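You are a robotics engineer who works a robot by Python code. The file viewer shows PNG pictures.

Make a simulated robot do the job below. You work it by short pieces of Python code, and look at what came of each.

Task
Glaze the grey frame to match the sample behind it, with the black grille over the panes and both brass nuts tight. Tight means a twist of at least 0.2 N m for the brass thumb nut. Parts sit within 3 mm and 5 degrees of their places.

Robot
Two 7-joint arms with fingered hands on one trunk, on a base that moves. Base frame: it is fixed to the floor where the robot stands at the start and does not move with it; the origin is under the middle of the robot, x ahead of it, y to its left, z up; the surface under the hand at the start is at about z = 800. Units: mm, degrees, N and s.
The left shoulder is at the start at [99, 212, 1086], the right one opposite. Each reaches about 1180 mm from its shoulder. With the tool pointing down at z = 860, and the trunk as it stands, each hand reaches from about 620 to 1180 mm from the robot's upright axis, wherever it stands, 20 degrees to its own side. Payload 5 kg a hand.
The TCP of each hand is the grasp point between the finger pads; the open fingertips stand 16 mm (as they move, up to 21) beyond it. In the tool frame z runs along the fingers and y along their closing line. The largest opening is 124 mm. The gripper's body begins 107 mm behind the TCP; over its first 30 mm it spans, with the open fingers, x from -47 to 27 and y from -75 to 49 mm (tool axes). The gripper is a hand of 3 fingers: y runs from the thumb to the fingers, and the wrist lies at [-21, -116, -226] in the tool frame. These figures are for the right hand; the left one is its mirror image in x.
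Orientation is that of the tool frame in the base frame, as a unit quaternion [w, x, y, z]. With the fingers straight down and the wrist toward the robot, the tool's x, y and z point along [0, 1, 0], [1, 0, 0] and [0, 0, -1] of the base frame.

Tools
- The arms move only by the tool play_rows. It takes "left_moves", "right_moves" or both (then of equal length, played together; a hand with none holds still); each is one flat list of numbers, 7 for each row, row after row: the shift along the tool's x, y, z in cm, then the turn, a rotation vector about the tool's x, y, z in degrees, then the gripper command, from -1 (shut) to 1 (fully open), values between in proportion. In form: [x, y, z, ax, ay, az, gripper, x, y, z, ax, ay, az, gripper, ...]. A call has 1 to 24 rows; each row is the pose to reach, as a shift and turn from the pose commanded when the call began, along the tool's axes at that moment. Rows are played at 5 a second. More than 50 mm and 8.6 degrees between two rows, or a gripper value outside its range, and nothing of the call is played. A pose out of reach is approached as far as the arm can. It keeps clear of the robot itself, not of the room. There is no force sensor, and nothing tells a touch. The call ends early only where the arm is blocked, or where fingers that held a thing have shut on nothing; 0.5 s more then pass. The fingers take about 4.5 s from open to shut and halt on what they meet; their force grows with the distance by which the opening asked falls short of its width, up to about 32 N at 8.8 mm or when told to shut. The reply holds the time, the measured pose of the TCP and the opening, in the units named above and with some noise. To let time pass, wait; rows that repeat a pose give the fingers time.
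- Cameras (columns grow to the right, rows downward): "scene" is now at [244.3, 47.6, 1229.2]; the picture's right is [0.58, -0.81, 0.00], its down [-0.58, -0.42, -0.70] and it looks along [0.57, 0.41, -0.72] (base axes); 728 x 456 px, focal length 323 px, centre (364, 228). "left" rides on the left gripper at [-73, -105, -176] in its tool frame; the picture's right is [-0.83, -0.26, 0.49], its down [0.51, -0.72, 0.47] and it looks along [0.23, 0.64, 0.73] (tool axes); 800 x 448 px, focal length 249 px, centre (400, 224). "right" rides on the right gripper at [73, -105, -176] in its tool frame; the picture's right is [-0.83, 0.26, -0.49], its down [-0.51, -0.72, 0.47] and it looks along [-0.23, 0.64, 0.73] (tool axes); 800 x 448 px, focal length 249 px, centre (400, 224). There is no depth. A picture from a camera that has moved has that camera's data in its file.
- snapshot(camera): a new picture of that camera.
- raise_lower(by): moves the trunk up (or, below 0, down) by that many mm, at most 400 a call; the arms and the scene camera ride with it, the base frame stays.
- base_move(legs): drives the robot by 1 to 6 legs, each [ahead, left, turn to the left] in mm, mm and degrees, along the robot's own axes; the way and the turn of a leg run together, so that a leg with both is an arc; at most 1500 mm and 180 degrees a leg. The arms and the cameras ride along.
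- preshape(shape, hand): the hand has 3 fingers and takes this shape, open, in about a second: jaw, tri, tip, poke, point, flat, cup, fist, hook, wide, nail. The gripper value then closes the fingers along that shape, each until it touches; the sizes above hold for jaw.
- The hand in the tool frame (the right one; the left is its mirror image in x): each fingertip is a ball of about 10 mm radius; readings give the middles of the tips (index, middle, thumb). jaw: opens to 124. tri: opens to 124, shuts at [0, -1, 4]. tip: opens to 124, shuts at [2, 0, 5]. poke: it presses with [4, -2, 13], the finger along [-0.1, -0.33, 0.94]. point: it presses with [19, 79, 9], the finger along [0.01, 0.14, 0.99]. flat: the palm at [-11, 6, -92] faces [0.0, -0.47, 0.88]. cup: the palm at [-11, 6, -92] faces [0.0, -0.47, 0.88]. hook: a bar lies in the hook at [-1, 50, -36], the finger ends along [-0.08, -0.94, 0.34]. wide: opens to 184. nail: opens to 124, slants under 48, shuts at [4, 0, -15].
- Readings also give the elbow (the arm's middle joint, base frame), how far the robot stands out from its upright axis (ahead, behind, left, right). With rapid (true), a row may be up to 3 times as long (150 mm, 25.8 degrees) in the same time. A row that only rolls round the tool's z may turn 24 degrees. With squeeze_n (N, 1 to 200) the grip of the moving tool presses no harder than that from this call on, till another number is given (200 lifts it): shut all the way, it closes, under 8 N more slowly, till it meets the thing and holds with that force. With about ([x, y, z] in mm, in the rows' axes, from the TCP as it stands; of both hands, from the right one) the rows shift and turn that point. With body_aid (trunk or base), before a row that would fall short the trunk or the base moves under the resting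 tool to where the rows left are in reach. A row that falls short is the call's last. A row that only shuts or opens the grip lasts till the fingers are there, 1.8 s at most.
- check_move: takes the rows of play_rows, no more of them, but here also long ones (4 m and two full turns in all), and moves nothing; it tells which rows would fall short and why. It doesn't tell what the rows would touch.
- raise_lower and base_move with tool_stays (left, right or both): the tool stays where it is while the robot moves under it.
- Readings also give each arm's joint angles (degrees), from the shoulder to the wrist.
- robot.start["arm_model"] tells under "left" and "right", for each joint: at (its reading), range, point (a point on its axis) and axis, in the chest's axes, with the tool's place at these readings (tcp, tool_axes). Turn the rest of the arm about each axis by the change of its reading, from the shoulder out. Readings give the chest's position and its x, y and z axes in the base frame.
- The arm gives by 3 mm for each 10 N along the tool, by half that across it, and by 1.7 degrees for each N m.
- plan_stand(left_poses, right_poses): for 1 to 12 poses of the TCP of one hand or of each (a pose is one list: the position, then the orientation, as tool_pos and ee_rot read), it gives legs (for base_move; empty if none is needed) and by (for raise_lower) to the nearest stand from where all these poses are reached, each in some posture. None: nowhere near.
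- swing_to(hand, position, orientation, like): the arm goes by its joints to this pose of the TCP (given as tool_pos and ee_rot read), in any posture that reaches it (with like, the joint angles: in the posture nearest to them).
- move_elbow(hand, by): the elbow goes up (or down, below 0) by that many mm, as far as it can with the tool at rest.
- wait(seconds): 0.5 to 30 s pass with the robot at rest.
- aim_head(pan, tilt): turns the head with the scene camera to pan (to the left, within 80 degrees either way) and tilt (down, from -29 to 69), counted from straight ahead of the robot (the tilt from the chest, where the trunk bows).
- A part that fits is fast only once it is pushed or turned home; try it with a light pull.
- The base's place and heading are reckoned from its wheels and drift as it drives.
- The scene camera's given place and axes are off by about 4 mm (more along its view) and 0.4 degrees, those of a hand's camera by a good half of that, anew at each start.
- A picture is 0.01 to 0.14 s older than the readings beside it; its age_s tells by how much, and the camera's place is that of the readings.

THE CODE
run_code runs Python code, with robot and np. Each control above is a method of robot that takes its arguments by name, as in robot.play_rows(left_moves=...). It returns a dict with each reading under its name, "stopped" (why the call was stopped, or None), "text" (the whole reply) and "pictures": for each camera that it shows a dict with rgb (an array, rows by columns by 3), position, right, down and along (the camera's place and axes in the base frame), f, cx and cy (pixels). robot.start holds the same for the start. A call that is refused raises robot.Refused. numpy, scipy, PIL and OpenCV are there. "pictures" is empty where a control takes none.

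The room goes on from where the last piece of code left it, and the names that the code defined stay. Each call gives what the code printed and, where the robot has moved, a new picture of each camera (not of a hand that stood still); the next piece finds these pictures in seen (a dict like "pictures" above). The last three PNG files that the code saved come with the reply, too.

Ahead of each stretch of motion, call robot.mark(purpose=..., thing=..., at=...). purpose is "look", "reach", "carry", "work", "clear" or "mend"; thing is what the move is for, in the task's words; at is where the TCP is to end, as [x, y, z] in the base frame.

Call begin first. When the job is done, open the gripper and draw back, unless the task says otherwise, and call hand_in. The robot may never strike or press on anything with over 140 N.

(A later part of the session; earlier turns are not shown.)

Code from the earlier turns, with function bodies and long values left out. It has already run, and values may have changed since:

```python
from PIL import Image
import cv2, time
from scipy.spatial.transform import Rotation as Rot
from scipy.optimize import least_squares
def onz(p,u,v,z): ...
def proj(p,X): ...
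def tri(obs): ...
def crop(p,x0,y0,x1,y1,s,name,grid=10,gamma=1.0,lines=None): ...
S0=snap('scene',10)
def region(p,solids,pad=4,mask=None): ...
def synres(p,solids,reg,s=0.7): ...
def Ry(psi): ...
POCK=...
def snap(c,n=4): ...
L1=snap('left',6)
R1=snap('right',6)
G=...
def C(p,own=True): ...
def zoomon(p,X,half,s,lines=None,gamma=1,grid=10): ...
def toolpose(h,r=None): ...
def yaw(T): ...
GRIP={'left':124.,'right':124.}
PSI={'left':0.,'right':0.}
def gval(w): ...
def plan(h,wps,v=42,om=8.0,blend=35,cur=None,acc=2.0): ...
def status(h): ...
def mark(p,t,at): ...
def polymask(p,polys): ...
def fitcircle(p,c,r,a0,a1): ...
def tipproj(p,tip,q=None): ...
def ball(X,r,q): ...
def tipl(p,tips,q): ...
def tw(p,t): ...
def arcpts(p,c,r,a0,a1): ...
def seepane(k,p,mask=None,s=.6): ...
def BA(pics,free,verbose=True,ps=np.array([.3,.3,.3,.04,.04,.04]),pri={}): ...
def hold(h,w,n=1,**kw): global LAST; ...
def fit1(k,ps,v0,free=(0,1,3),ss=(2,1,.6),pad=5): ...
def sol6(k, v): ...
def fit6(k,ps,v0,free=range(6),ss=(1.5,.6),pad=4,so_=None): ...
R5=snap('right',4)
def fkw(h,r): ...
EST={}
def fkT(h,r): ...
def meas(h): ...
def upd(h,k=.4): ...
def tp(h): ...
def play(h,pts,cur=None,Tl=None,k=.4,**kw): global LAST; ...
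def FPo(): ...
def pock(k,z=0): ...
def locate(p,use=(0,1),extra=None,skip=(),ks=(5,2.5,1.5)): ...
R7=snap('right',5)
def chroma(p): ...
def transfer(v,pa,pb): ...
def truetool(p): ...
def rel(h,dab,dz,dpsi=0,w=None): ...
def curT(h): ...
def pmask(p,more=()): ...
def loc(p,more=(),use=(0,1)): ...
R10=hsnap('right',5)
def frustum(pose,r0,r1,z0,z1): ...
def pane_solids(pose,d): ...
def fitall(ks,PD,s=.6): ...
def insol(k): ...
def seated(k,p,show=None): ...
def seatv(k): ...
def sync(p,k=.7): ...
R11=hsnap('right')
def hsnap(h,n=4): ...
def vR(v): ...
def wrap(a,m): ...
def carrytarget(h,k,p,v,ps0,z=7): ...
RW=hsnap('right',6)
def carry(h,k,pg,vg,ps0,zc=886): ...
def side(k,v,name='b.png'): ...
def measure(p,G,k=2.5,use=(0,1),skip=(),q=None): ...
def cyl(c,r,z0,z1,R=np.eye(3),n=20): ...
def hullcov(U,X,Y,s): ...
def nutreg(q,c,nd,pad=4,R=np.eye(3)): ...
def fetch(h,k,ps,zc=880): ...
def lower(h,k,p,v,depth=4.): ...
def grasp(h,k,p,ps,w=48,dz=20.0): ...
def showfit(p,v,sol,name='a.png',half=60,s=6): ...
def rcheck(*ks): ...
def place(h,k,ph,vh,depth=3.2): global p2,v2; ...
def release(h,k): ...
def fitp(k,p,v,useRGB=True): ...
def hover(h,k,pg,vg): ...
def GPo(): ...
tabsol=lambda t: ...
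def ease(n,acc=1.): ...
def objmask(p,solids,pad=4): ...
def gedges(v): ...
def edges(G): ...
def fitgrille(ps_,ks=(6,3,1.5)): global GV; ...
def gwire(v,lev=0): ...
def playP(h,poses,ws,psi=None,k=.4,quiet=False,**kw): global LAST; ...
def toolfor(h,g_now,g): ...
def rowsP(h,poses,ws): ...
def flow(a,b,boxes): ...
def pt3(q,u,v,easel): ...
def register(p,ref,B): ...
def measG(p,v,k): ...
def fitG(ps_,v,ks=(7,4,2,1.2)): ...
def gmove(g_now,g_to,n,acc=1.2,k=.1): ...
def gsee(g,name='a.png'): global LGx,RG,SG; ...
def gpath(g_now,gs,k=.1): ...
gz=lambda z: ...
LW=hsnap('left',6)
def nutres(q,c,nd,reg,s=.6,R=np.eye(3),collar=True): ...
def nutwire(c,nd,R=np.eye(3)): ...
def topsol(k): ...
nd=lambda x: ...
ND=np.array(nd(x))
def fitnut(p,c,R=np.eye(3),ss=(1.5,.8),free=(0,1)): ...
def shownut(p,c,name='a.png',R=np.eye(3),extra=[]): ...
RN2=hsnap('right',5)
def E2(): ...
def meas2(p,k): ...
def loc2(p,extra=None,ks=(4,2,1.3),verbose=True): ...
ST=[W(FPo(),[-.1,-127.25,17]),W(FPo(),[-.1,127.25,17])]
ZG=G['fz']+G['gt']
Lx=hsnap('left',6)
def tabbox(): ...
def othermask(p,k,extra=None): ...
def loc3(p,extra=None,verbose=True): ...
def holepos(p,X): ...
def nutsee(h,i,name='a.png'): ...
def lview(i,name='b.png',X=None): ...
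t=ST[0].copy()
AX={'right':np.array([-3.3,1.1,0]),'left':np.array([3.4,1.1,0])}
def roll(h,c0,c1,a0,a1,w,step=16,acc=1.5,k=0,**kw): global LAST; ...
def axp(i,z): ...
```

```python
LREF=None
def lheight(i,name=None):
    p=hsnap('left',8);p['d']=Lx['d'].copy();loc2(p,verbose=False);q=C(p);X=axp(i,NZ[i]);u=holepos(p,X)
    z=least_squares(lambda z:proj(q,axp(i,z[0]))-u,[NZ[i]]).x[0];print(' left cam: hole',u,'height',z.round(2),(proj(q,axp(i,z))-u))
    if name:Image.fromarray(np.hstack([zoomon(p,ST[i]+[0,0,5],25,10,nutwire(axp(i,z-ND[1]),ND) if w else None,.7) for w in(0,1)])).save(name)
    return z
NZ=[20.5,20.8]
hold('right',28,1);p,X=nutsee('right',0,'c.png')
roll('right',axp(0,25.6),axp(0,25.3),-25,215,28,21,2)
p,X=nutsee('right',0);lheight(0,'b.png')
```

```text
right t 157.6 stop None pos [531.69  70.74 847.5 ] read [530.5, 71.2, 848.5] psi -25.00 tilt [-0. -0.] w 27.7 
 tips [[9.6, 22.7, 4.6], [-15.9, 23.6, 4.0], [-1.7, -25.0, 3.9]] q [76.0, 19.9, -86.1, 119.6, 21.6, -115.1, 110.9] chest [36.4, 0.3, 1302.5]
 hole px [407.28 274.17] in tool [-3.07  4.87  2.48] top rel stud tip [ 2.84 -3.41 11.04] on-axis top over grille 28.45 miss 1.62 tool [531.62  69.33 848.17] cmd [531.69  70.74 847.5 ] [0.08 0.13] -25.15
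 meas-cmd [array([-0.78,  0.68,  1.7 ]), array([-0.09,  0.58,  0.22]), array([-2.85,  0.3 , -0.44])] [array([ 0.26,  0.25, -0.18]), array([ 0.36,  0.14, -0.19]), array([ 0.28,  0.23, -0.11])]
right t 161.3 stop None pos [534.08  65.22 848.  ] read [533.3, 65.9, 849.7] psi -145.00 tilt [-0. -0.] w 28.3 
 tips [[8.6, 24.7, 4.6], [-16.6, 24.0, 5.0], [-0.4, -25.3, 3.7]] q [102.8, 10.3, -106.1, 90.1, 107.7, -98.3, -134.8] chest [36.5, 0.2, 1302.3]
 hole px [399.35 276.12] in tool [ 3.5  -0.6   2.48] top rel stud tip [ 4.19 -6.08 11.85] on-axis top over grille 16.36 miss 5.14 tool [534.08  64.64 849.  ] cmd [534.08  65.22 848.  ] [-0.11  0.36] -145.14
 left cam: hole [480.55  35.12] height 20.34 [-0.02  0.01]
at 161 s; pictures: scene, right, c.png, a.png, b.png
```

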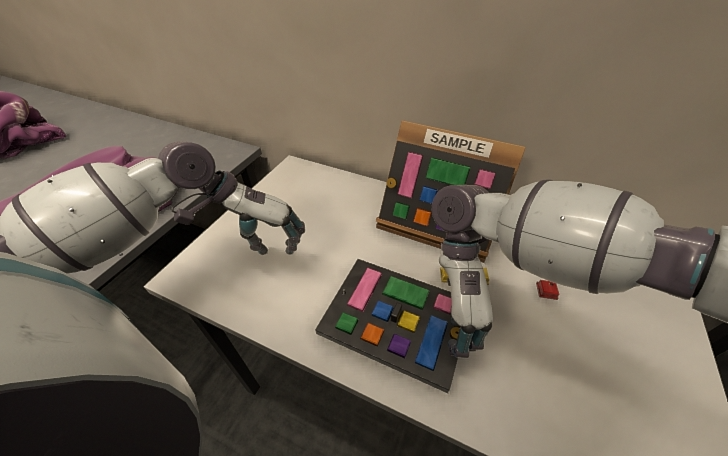

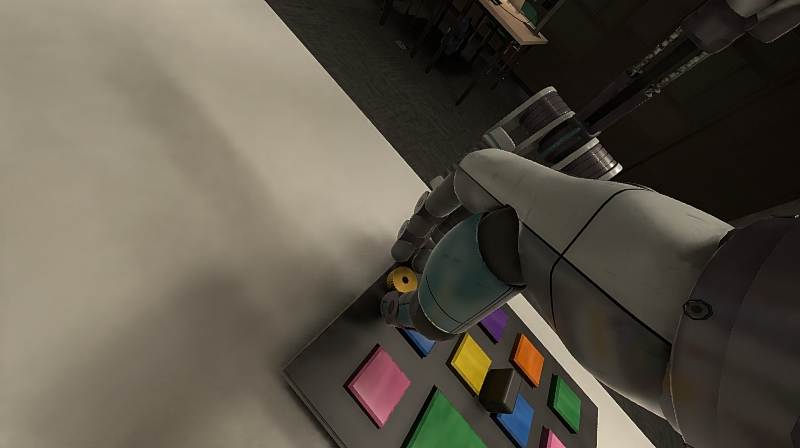

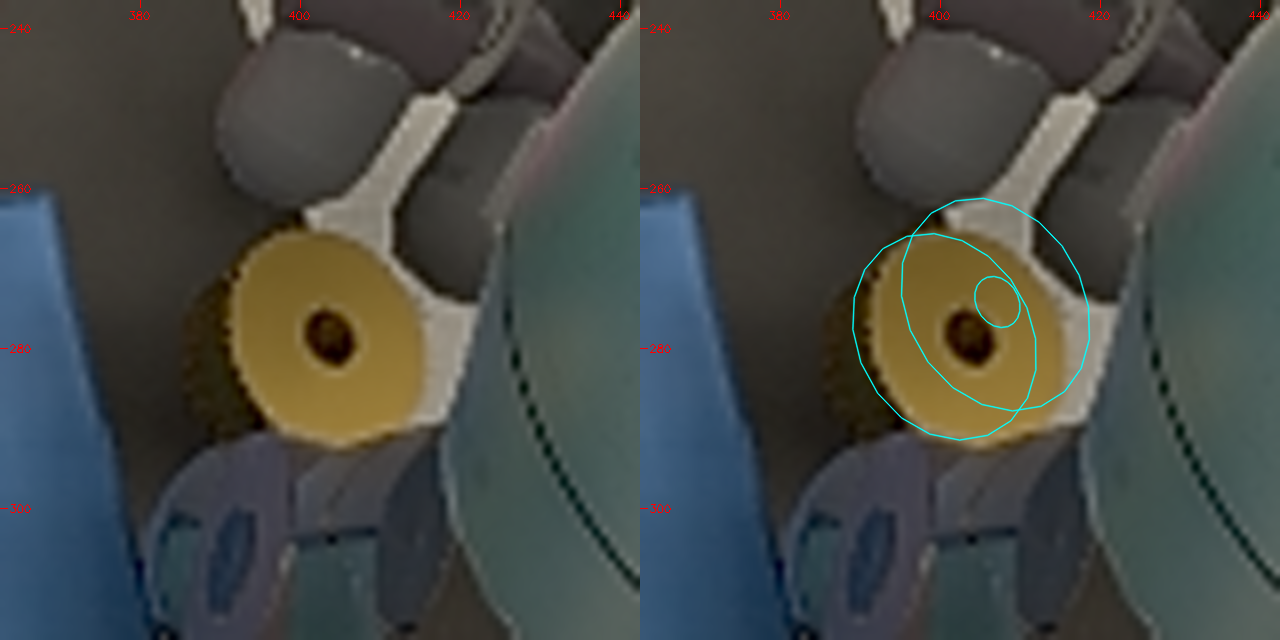

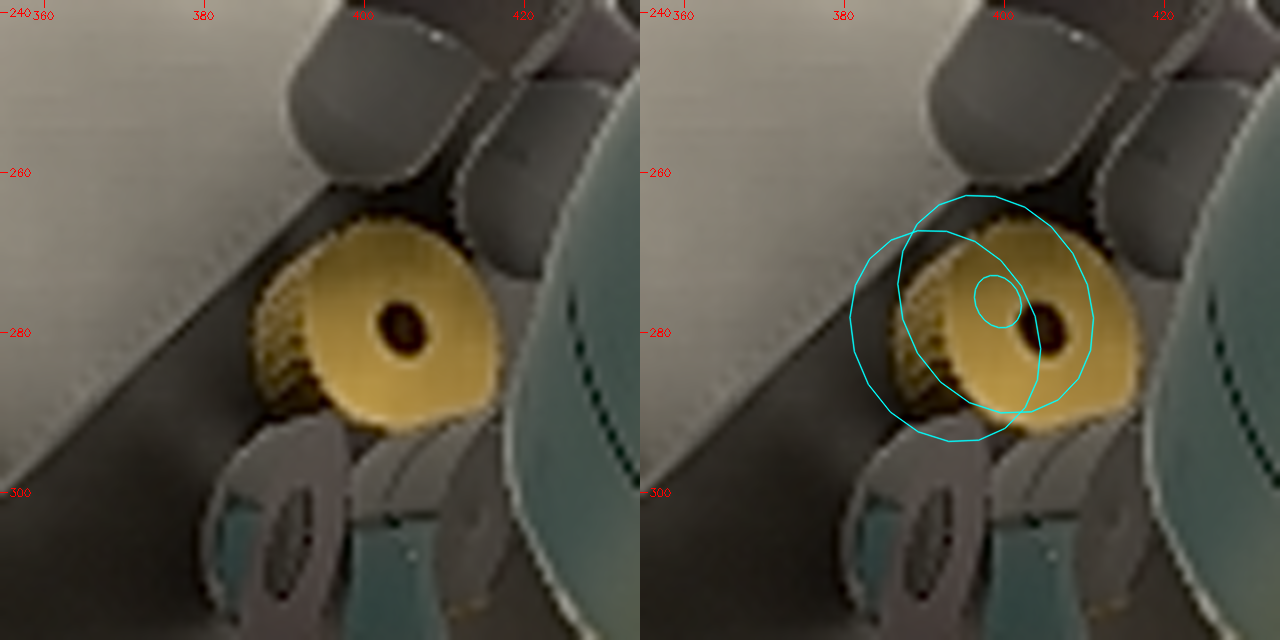

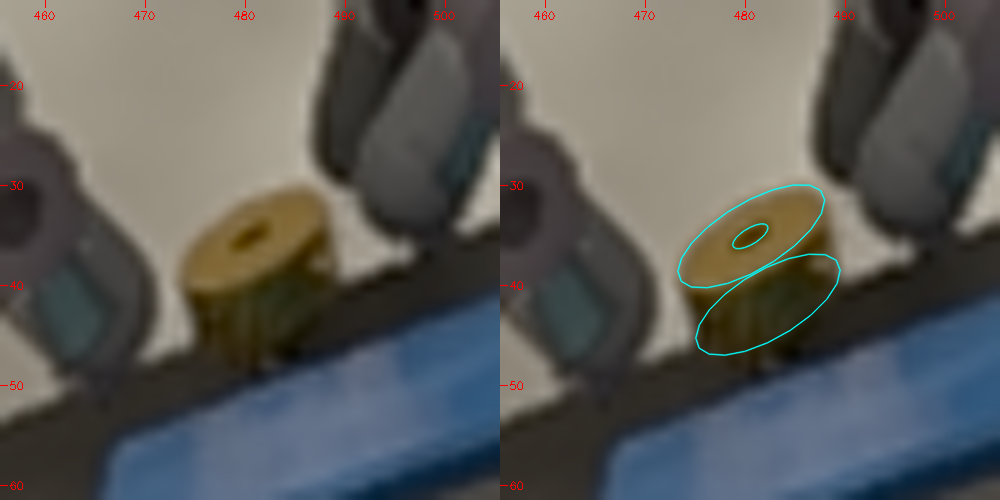

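```python
_holepos=holepos
def holepos(p,X,r=5):
    q=C(p);u=proj(q,X);g=p['rgb'][...,0].astype(np.float32);dog=cv2.GaussianBlur(g,(0,0),1.6)-cv2.GaussianBlur(g,(0,0),4);x0,y0=np.round(u).astype(int)
    w=dog[y0-r:y0+r+1,x0-r:x0+r+1];j,i=np.unravel_index(w.argmin(),w.shape);return _holepos(p,onz(q,x0-r+i,y0-r+j,X[2]))
def nutz(h,i,name=None):
    p=hsnap(h,5);loc3(p,verbose=False);q=C(p);u=holepos(p,axp(i,NZ[i]));z=least_squares(lambda z:proj(q,axp(i,z[0]))-u,[NZ[i]]).x[0];P,T=truetool(p)
    print(' NUT top %.2f'%z,'miss px',proj(q,axp(i,z))-u,'axis point off',(P+T@AX[h]-axp(i,0)),'psi %.2f'%yaw(T))
    if name:shownut(p,axp(i,z-ND[1]),name)
    return p,z
def lheight(i,name=None):
    p=hsnap('left',8);p['d']=Lx['d'].copy();loc2(p,verbose=False);q=C(p);u=holepos(p,axp(i,NZ[i]),2)
    z=least_squares(lambda z:proj(q,axp(i,z[0]))-u,[NZ[i]]).x[0];print(' LEFT cam height %.2f'%z,(proj(q,axp(i,z))-u),'d',p['d'])
    if name:Image.fromarray(np.hstack([zoomon(p,ST[i]+[0,0,5],25,10,nutwire(axp(i,z-ND[1]),ND) if w else None,.7) for w in(0,1)])).save(name)
    return z
def status(h):
    print(h,'t',LAST['time_s'],'stop',LAST['stopped'],'read-cmd',np.array(LAST[h+'_tool_pos'])-EST[h][0],'psi %.1f'%PSI[h],'%.2f'%wrap(yaw(toolpose(h)[1])-PSI[h],360),'w',LAST[h+'_grip_width'],LAST[h+'_fingertips'],'q',np.round(LAST[h+'_joint angles']))
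def upd(h,k=.4):
    if k==0:return
    M=meas(h);P=np.mean([m[0] for m in M],0);T=Rot.from_matrix([m[1] for m in M]).mean().as_matrix()
    P0,T0=EST[h];dP=P-P0;dR=Rot.from_matrix(T@T0.T).as_rotvec();EST[h]=(P0+k*dP,Rot.from_rotvec(k*dR).as_matrix()@T0);print(' meas-cmd',dP,np.degrees(dR))
NZ[0]=20.3;nutz('right',0)
def cycle(i,a_end,a_back,zt,zb,sq=8):
    mark('work','brass nut',axp(i,zt));hold('right',0,1,squeeze_n=sq)
    r=roll('right',axp(i,zt+.3),axp(i,zt),PSI['right'],a_end,0,16)
    if r['stopped']:return False
    NZ[i]-=.6;nutz('right',i,'c.png');hold('right',28,1)
    r=roll('right',axp(i,zb+.4),axp(i,zb),a_end,a_back,28,21,2)
    p,z=nutz('right',i,'a.png');z2=lheight(i,'b.png');NZ[i]=(z+z2)/2 if abs(z-z2)<1.5 else NZ[i];return not r['stopped']
for n in range(3):
    if not cycle(0,-20,225,24.5,25.0):break
```

```text
NUT top 20.66 miss px [0.02 0.04] axis point off [ 0.   -0.58 26.32] psi -145.14
right t 162.6 stop None read-cmd [-0.58  0.98  1.6 ] psi 215.0 -0.18 w 16.1 [[7.7, 15.9, 3.2], [-15.4, 16.7, 4.7], [-0.3, -18.6, 2.3]] q [ 103.   10. -106.   90.  108.  -98. -135.]
right t 166.6 stop None read-cmd [-0.98  0.23  1.5 ] psi -20.0 -0.20 w 14.8 [[9.1, 15.9, 4.7], [-16.4, 15.5, 4.2], [1.4, -18.5, 4.0]] q [  76.   21.  -86.  121.   20. -112.  106.]
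 NUT top 20.11 miss px [-0.04 -0.07] axis point off [-0.27 -1.07 25.65] psi -20.15
right t 167.9 stop None read-cmd [-0.88  0.13  1.4 ] psi -20.0 -0.04 w 27.7 [[9.6, 23.7, 5.0], [-15.1, 24.1, 5.0], [-0.3, -25.8, 4.3]] q [  76.   21.  -86.  121.   20. -112.  106.]
right t 171.5 stop None read-cmd [-1.3   0.27 -0.4 ] psi 225.0 -0.03 w 28.8 [[9.6, 23.7, 5.0], [-15.1, 24.1, 5.0], [-0.3, -25.8, 4.3]] q [ 103.    9. -107.   91.  104. -101. -142.]
 NUT top 19.74 miss px [-0.09 -0.15] axis point off [-0.44 -0.38 25.08] psi -135.30
 LEFT cam height 19.68 [-0.12  0.03] d [ 0.35 -0.84  0.41 -0.03  0.03  0.05]
right t 173.0 stop None read-cmd [-1.    0.57 -0.2 ] psi 225.0 -0.28 w 17.5 [[9.2, 17.3, 4.0], [-16.0, 17.6, 4.6], [-0.1, -20.5, 2.4]] q [ 103.    9. -107.   91.  104. -101. -141.]
right t 177.0 stop None read-cmd [-0.68  0.03  4.4 ] psi -20.0 -0.36 w 14.1 [[9.4, 15.1, 4.6], [-15.2, 15.1, 4.1], [-0.4, -18.2, 3.2]] q [  74.   21.  -84.  121.   19. -112.  105.]
 NUT top 20.25 miss px [0.18 0.29] axis point off [ 0.   -0.51 26.92] psi -20.31
right t 178.4 stop None read-cmd [-1.38  0.23  0.7 ] psi -20.0 -0.20 w 28.9 [[9.3, 24.2, 5.0], [-15.1, 24.4, 5.5], [-0.1, -24.5, 4.4]] q [  74.   21.  -84.  121.   19. -113.  105.]
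right t 181.9 stop None read-cmd [-1.4   1.37  1.4 ] psi 225.0 -0.03 w 26.4 [[8.9, 22.9, 5.3], [-15.5, 24.2, 4.4], [-0.1, -24.5, 4.4]] q [ 104.    9. -107.   91.  104. -101. -142.]
 NUT top 19.72 miss px [0.04 0.07] axis point off [ 0.24 -0.24 26.56] psi -135.06
 LEFT cam height 18.96 [-0.07  0.02] d [ 0.3  -0.84  0.37 -0.02  0.03  0.04]
right t 183.4 stop None read-cmd [-1.4  -0.83  2.6 ] psi 225.0 -0.18 w 14.2 [[8.4, 15.8, 5.4], [-15.1, 16.7, 4.6], [-0.4, -18.2, 2.7]] q [ 104.    9. -107.   91.  104. -101. -142.]
right t 187.3 stop None read-cmd [1.12 2.03 2.8 ] psi -20.0 -0.04 w 13.9 [[8.2, 14.1, 4.6], [-15.3, 15.8, 3.5], [0.7, -16.5, 3.3]] q [  74.   21.  -84.  121.   19. -112.  105.]
 NUT top 20.34 miss px [0.45 0.73] axis point off [ 1.01  0.46 27.29] psi -20.08
right t 188.6 stop None read-cmd [-1.68  0.93  1.2 ] psi -20.0 -0.11 w 32.1 [[8.9, 24.7, 5.2], [-15.8, 24.5, 3.7], [0.1, -25.8, 3.0]] q [  74.   21.  -85.  121.   19. -113.  105.]
right t 192.2 stop None read-cmd [-1.1  -0.33 -0.3 ] psi 225.0 0.08 w 28.5 [[8.4, 24.5, 4.7], [-16.0, 22.6, 4.9], [-0.2, -25.4, 3.8]] q [ 103.    9. -107.   91.  104. -101. -142.]
 NUT top 19.83 miss px [-0.15 -0.25] axis point off [-0.95 -0.21 24.97] psi -135.06
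 LEFT cam height 18.37 [-0.01  0.  ] d [ 0.35 -1.01  0.41 -0.02  0.03  0.04]
at 192 s; pictures: scene, right, c.png, a.png, b.png
```

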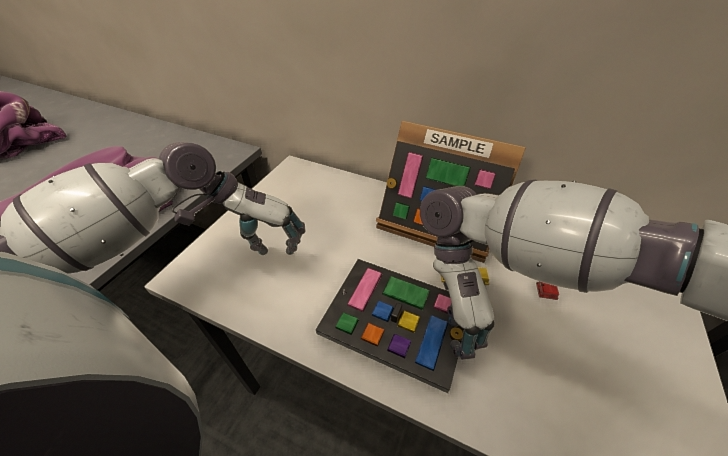

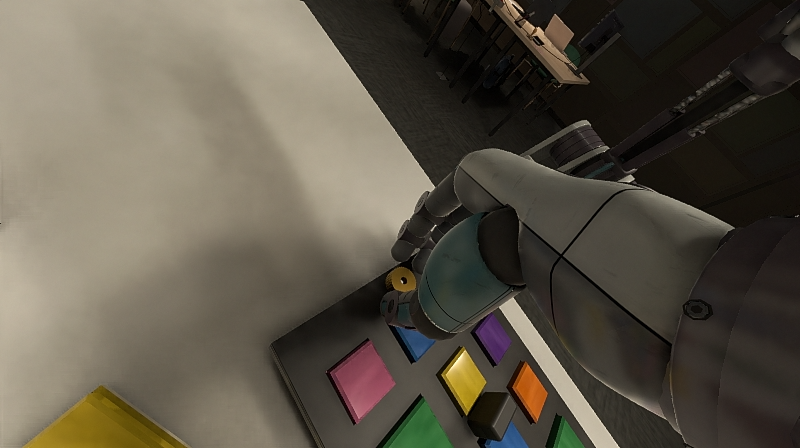

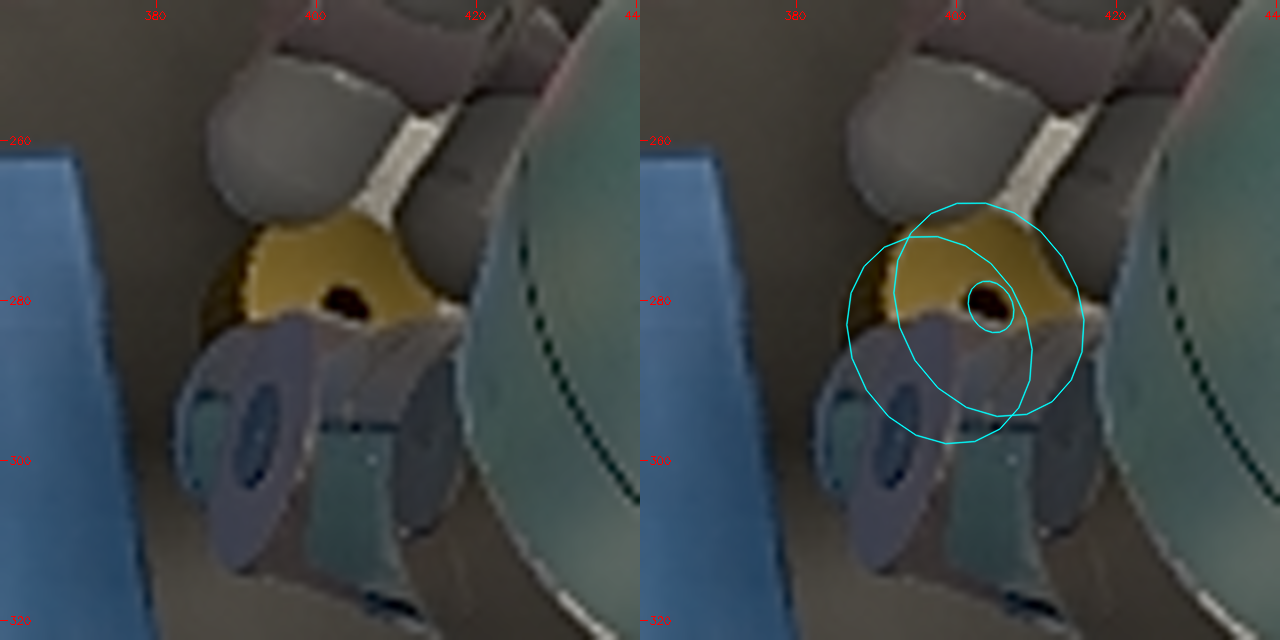

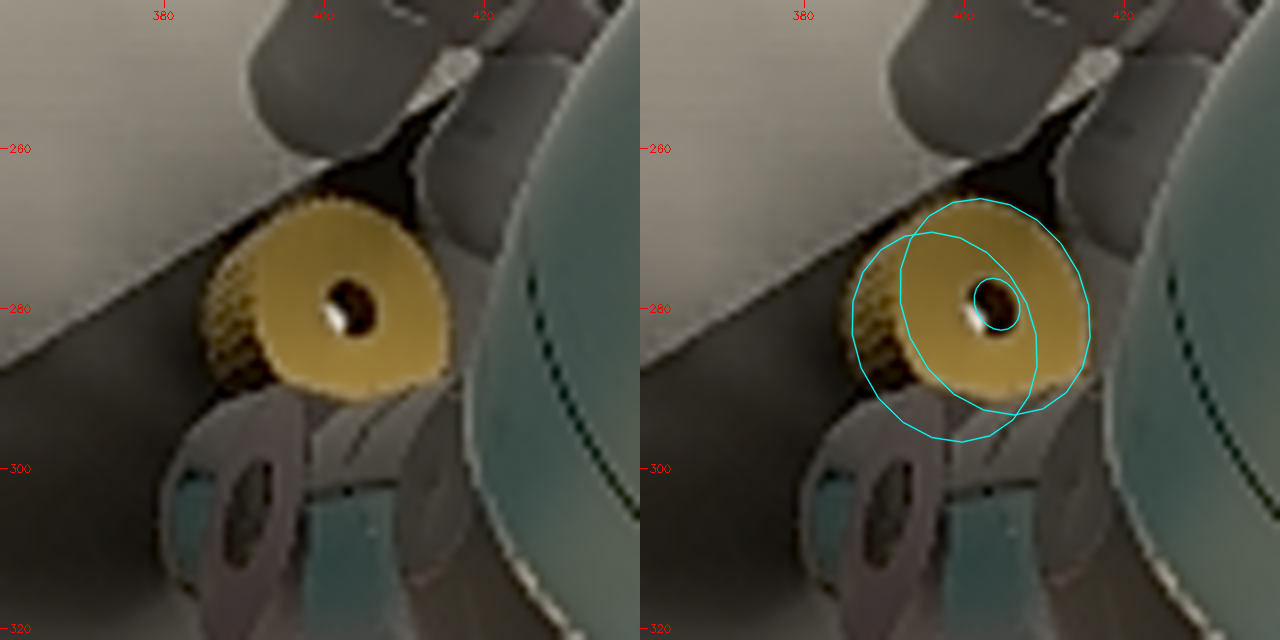

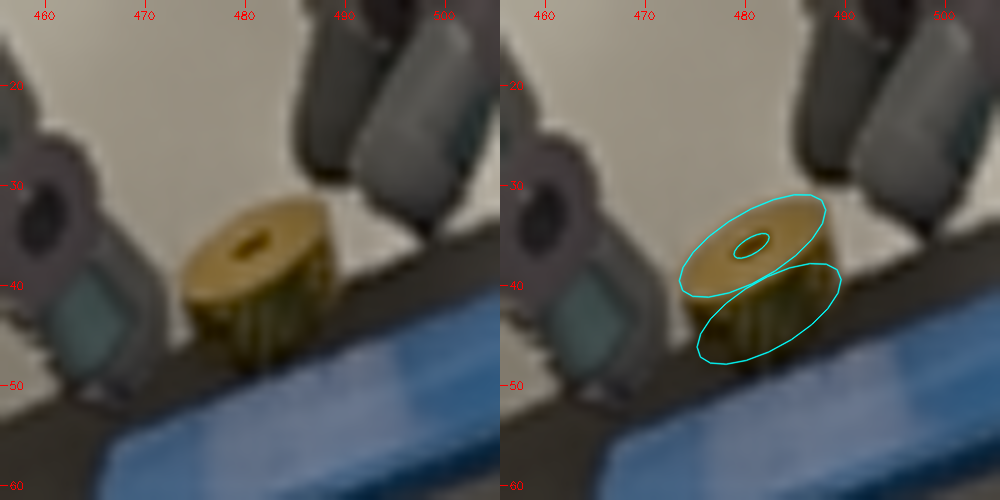

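```python
def roll(h,i,zf,a0,a1,w,step=16,acc=1.5,k=0,off=(0,0,0),**kw):
    global LAST
    P,T=EST[h];A=P+T@AX[h];n=int(np.ceil(abs(a1-a0)/step+acc));u=ease(n,acc);rows=[];c0=axp(i,zf(a0))+off
    for j,t in enumerate(u):
        c=axp(i,zf(a0+(a1-a0)*t))+off+(A-c0)*max(0,1-(j+1)/min(n,2));rows+=list(T.T@(c-A)/10)+[0,0,-(a1-a0)*t,gval(w)]
    rows=[float(round(a,4)) for a in rows];r=robot.play_rows(**{h+'_moves':rows},about=[float(a) for a in AX[h]],**kw);LAST=r
    T1=T@Rot.from_rotvec([0,0,np.radians(rows[-2])]).as_matrix();EST[h]=(c-T1@AX[h],T1);PSI[h]=a1;GRIP[h]=w
    upd(h,1 if r['stopped'] else k);status(h);return r
def nutz(h,i,name=None):
    p=hsnap(h,5);loc3(p,verbose=False);q=C(p);P,T=truetool(p);z=NZ[i]
    if GRIP[h]>0:
        qc=C(chroma(p));qc['mask']=p['mask']|polymask(p,[[(370,289),(430,288),(430,320),(370,320)]]);nd=[12.2,15,2.9,3.4,7];g=nutreg(qc,axp(i,z-15),nd,4)
        z=least_squares(lambda z:nutres(qc,axp(i,z[0]-15),nd,g,.9,collar=False),[z],loss='soft_l1',f_scale=6).x[0]
    print(' NUT top %.2f'%z if GRIP[h]>0 else ' (held)','axis point off',(P+T@AX[h]-axp(i,0)),'psi %.2f'%yaw(T))
    if name:shownut(p,axp(i,z-ND[1]),name)
    return p,z
zlow=lambda top:24.3-3.3*np.tan(np.arcsin(np.clip((20.9-top)/11,0,.6)))
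def cycle(i,a_end,a_back,sq=5):
    zt=zlow(NZ[i]);mark('work','brass nut',axp(i,zt));hold('right',0,1,squeeze_n=sq)
    if LAST['right_grip_width']<9:return False
    r=roll('right',i,lambda a:zt,PSI['right'],a_end,0,16)
    if r['stopped']:return False
    z0=NZ[i];NZ[i]-=.6;nutz('right',i,'c.png');hold('right',27,1);zn=zlow(NZ[i])
    r=roll('right',i,lambda a:np.interp(a,[a_back-25,a_back],[25.3,zn]),a_end,a_back,27,21,2)
    p,z=nutz('right',i,'a.png');NZ[i]=lheight(i,'b.png');return not r['stopped'] and z0-NZ[i]>.3
NZ[0]=18.35
for n in range(2):
    if not cycle(0,-12,212):break
```

```text
right t 193.4 stop None read-cmd [-0.4   1.27  0.5 ] psi 225.0 -0.03 w 14.1 [[7.8, 17.2, 4.8], [-15.5, 15.7, 4.8], [0.2, -19.2, 4.7]] q [ 104.    9. -107.   91.  104. -101. -142.]
right t 197.3 stop None read-cmd [-1.    0.95  3.19] psi -12.0 -0.34 w 13.5 [[9.4, 17.0, 4.6], [-16.4, 14.9, 5.3], [1.1, -17.4, 4.1]] q [  74.   23.  -84.  122.   18. -107.   98.]
 (held) axis point off [-0.13 -0.87 24.66] psi -12.21
right t 198.5 stop None read-cmd [-1.4   0.05  0.19] psi -12.0 -0.09 w 26.0 [[9.0, 24.2, 4.8], [-15.7, 23.0, 5.3], [-0.6, -24.9, 4.0]] q [  74.   23.  -84.  122.   18. -108.   98.]
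right t 201.9 stop None read-cmd [-0.97  0.33  1.49] psi 212.0 -0.15 w 25.6 [[8.9, 22.4, 4.9], [-15.7, 23.0, 5.3], [0.1, -24.5, 4.7]] q [ 101.   11. -104.   90.  107.  -99. -132.]
 NUT top 17.43 axis point off [ 0.15 -0.62 24.39] psi -148.17
 LEFT cam height 17.77 [ 0.09 -0.02] d [ 0.3  -0.86  0.35 -0.02  0.03  0.04]
right t 203.1 stop None read-cmd [-0.87  0.23  1.69] psi 212.0 -0.05 w 14.0 [[9.1, 16.5, 4.9], [-15.6, 15.5, 5.2], [0.8, -19.0, 3.3]] q [ 101.   11. -104.   90.  107.  -99. -132.]
right t 206.8 stop None read-cmd [-0.3   1.25  2.48] psi -12.0 0.14 w 14.7 [[9.5, 14.5, 3.9], [-16.0, 15.3, 4.5], [-0.8, -18.0, 3.1]] q [  72.   23.  -82.  122.   16. -108.   95.]
 (held) axis point off [ 0.37 -0.46 24.89] psi -12.00
right t 208.2 stop None read-cmd [-1.    1.05  1.08] psi -12.0 0.07 w 27.0 [[9.4, 22.6, 3.7], [-16.0, 24.7, 5.0], [0.2, -24.4, 4.1]] q [  72.   23.  -82.  122.   16. -108.   95.]
right t 211.5 stop None read-cmd [-1.77  0.23  0.29] psi 212.0 0.00 w 27.3 [[9.4, 22.6, 3.7], [-16.0, 24.7, 5.0], [0.1, -23.3, 4.1]] q [ 100.   11. -103.   90.  106. -100. -132.]
 NUT top 16.98 axis point off [-0.27 -0.61 24.12] psi -148.04
 LEFT cam height 17.30 [-0.16  0.04] d [ 0.28 -0.9   0.36 -0.02  0.03  0.04]
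at 212 s; pictures: scene, right, c.png, a.png, b.png
```

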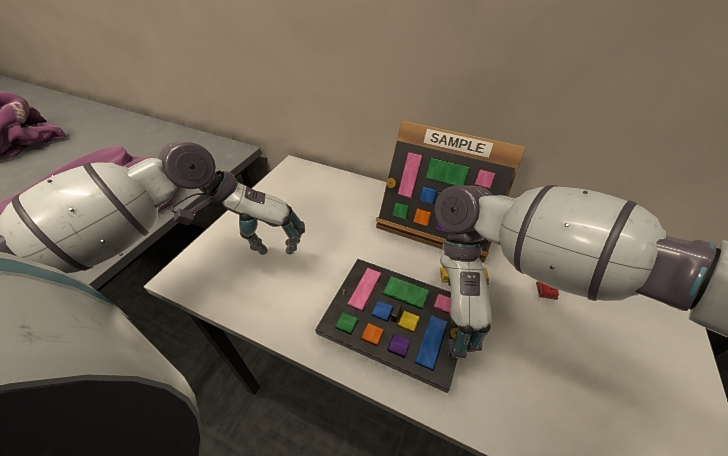

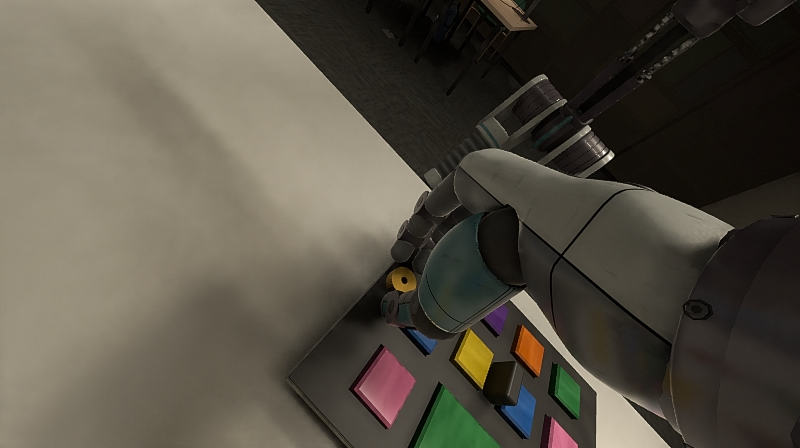

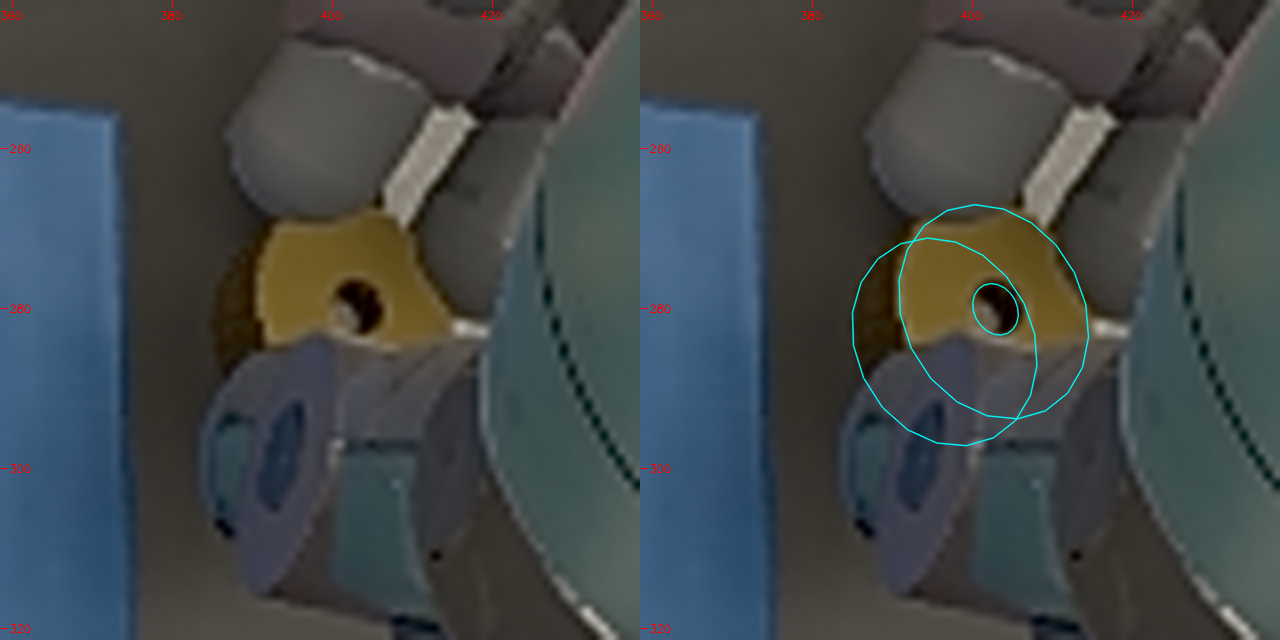

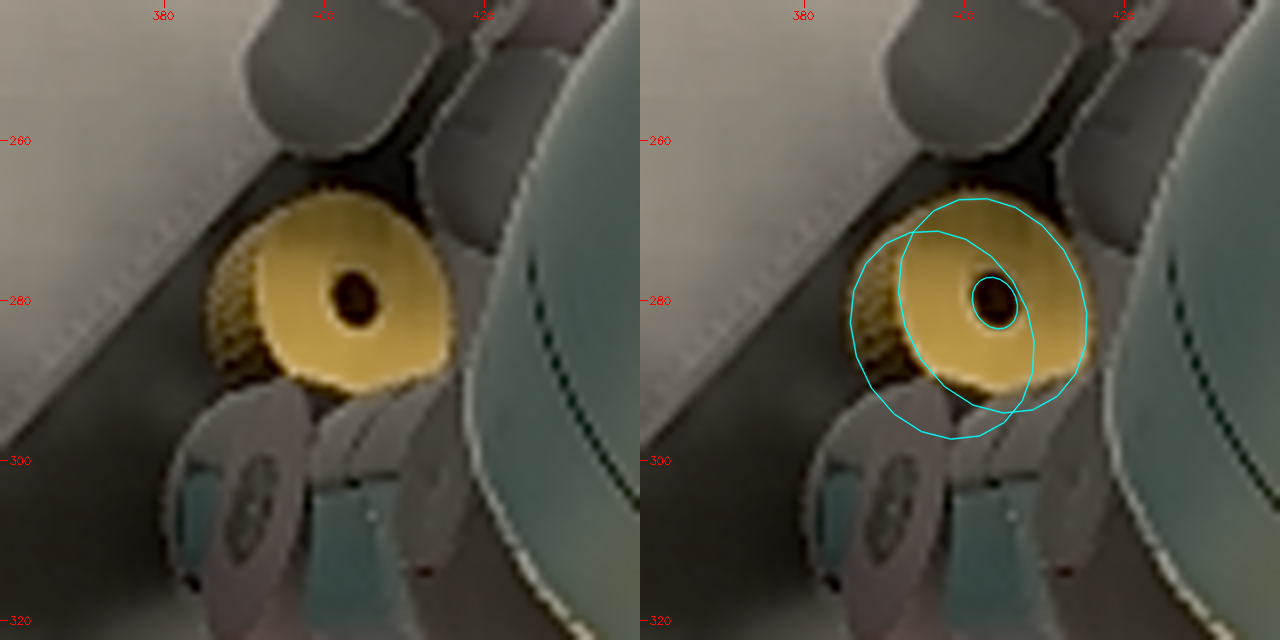

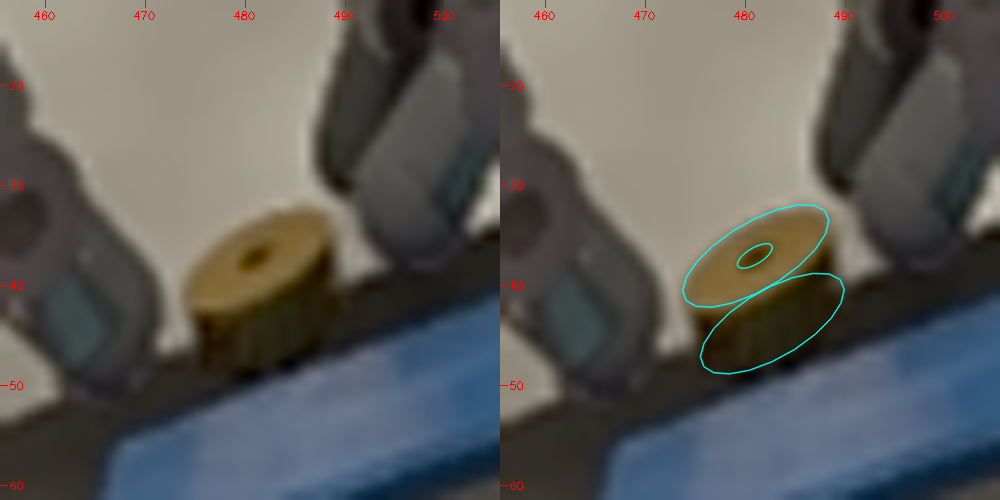

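```python
for n in range(3):
    if not cycle(0,-12,212):break
```

```text
right t 212.7 stop None read-cmd [-1.57  0.23  0.79] psi 212.0 -0.15 w 14.4 [[8.1, 16.5, 4.9], [-14.2, 15.8, 5.5], [0.9, -19.0, 3.2]] q [ 100.   11. -103.   90.  106. -100. -132.]
right t 216.4 stop None read-cmd [-0.    0.15  3.84] psi -12.0 -0.34 w 14.9 [[8.6, 13.8, 3.8], [-14.5, 15.7, 3.7], [-1.4, -16.1, 2.7]] q [  72.   23.  -82.  122.   16. -108.   96.]
 (held) axis point off [ 0.45 -1.01 26.29] psi -12.34
right t 217.7 stop None read-cmd [-1.5   1.65  1.34] psi -12.0 -0.09 w 27.6 [[8.4, 22.0, 3.6], [-15.0, 23.0, 4.8], [-0.8, -23.7, 2.7]] q [  72.   23.  -82.  122.   16. -108.   96.]
right t 221.0 stop None read-cmd [-1.17 -1.17  2.16] psi 212.0 -0.25 w 25.8 [[8.2, 23.8, 4.6], [-15.0, 23.0, 4.8], [0.2, -24.4, 4.4]] q [ 101.   11. -103.   90.  106. -100. -132.]
 NUT top 16.83 axis point off [-0.18 -1.34 23.97] psi -148.18
 LEFT cam height 17.06 [-0.09  0.02] d [ 0.31 -0.79  0.35 -0.02  0.03  0.04]
at 221 s; pictures: scene, c.png, a.png, b.png
```

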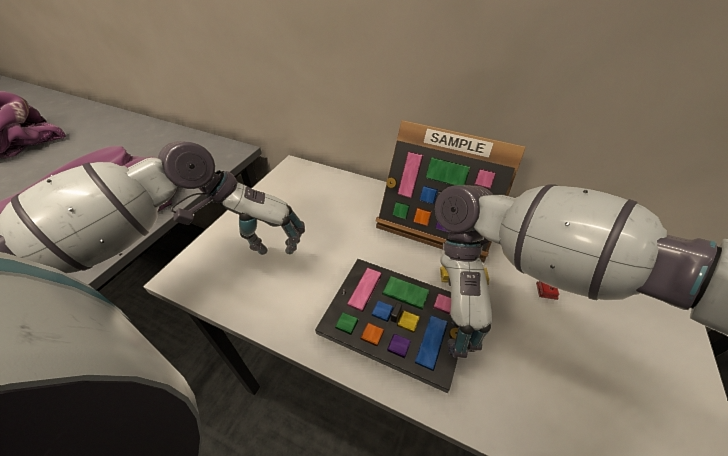

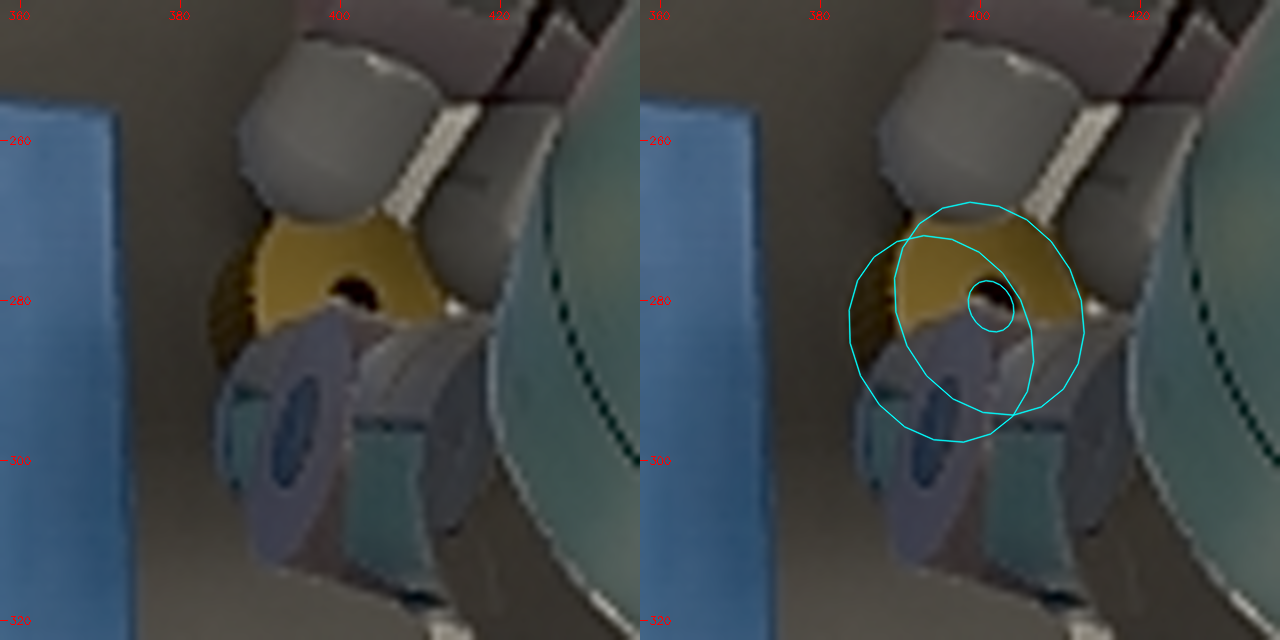

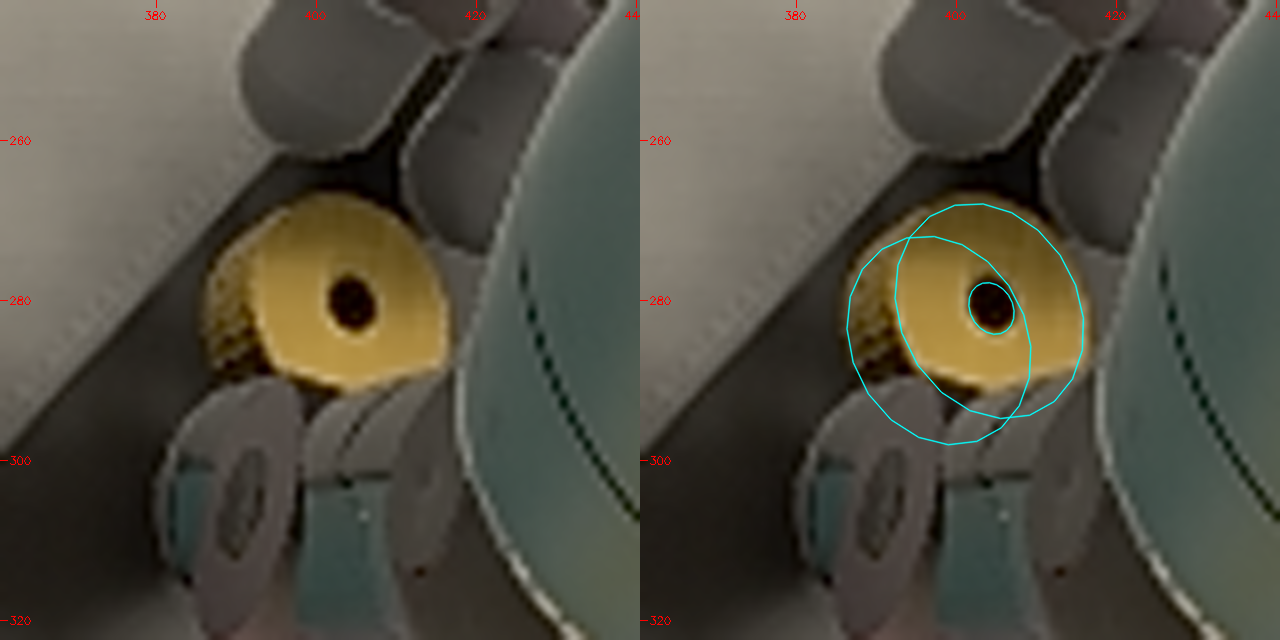

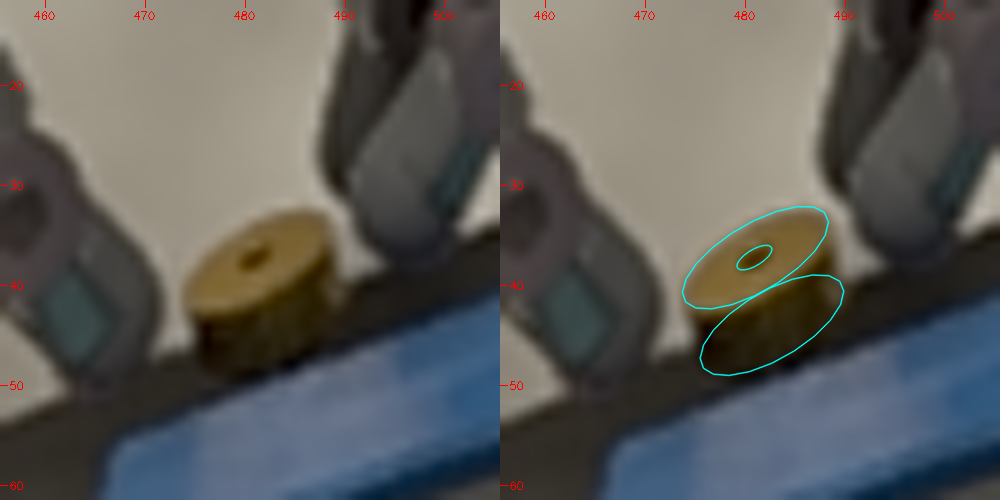

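```python
# pose of the sample from pane centres, then a full model fit
obs={'green':[(R7,402,86),(R10,450,74),(S0,393,145)],'pink':[(R7,592,75),(R10,600,101),(S0,507,92)],'orange':[(R7,442,116),(R10,465,99),(S0,421,152)]}
Xs={k:tri([(C(p),u,v) for p,u,v in o])[0] for k,o in obs.items()};Ls={k:np.r_[np.array(POCK[k][:2]),13.] for k in obs}
A=np.array(list(Xs.values()));B=np.array(list(Ls.values()));Rs=Rot.align_vectors(A-A.mean(0),B-B.mean(0))[0];x=np.r_[A.mean(0)-Rs.apply(B.mean(0)),Rs.as_rotvec()*100]
def ssol(k,x):
    R=Rot.from_rotvec(x[3:6]/100).as_matrix();v=np.r_[np.array(POCK[k][:2])*G['sc'],-5.95,-90 if k=='greenL' else 0,0,0]
    return [[(f@R.T+x[:3],R@n) for f,n in s] for s in topsol(k)(v)]
sv=[(R7,['green','pink','orange']),(R10,['green','pink','orange','purple','greenL','pinkL']),(R11,['green','pink','orange','purple']),(R1,['green','pink','orange','purple','greenL','pinkL','blueL']),(S0,['green','pink','orange','purple','pinkL','blueL']),(LW,['pink','greenL','pinkL','orange'])]
qs=[C(chroma(p)) for p,_ in sv]
for s in(1.8,.9):
    gs=[[region(q,ssol(k,x),3) for k in ks] for q,(p,ks) in zip(qs,sv)]
    x=least_squares(lambda x:np.concatenate([synres(q,ssol(k,x),g,s) for q,(p,ks),gg in zip(qs,sv,gs) for k,g in zip(ks,gg)]),x,loss='soft_l1',f_scale=6,max_nfev=20).x
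RS=Rot.from_rotvec(x[3:]/100).as_matrix();XS=x.copy()
for ob in([(R7,577,147.5),(R10,565.5,151),(R11,596,132.5),(RW,497.5,134.5),(S0,517.7,135.2),(R1,358,223),(LW,327,44.5)],[(R1,162.5,147.2),(S0,379.5,106.5),(L1,504.3,74.5),(LW,267,140)]):
    X,e=tri([(C(p),u,v) for p,u,v in ob]);print(RS.T@(X-x[:3])-[0,0,G['gt']],e)
SN=x[:3]+RS@[0,-127.25,G['gt']]
def snw(z):return nutwire(SN+RS[:,2]*(z-ND[1]),ND,RS)
Image.fromarray(np.hstack([zoomon(p,SN+RS[:,2]*8,20,10,snw(17) if w else None,.6) for p in(R7,LW) for w in(0,1)])).save('a.png')
crop(C(R5),0,0,260,260,3,'b.png',20,.6,snw(17))
Sx=snap('scene',8);Lx2=hsnap('left',10)
Image.fromarray(np.hstack([zoomon(Lx2,ST[0],20,12,None,.5),zoomon(Lx2,SN,20,12,None,.5),zoomon(RN2,x[:3]+RS@[0,127,10],20,12,None,.5)])).save('c.png')
```

```text
[  -0.3  -127.75   17.01] [array([-0.4,  0.3]), array([-0.9, -0.3]), array([-0.9,  0.4]), array([-0.1,  0.2]), array([ 0. , -0.2]), array([0.7, 0. ]), array([-0.6, -0.7])]
[ -0.63 127.02  16.09] [array([0.4, 0.2]), array([-0.1,  0. ]), array([-0.3,  0.3]), array([-0.2, -0.4])]
at 221 s; pictures: a.png, b.png, c.png
```

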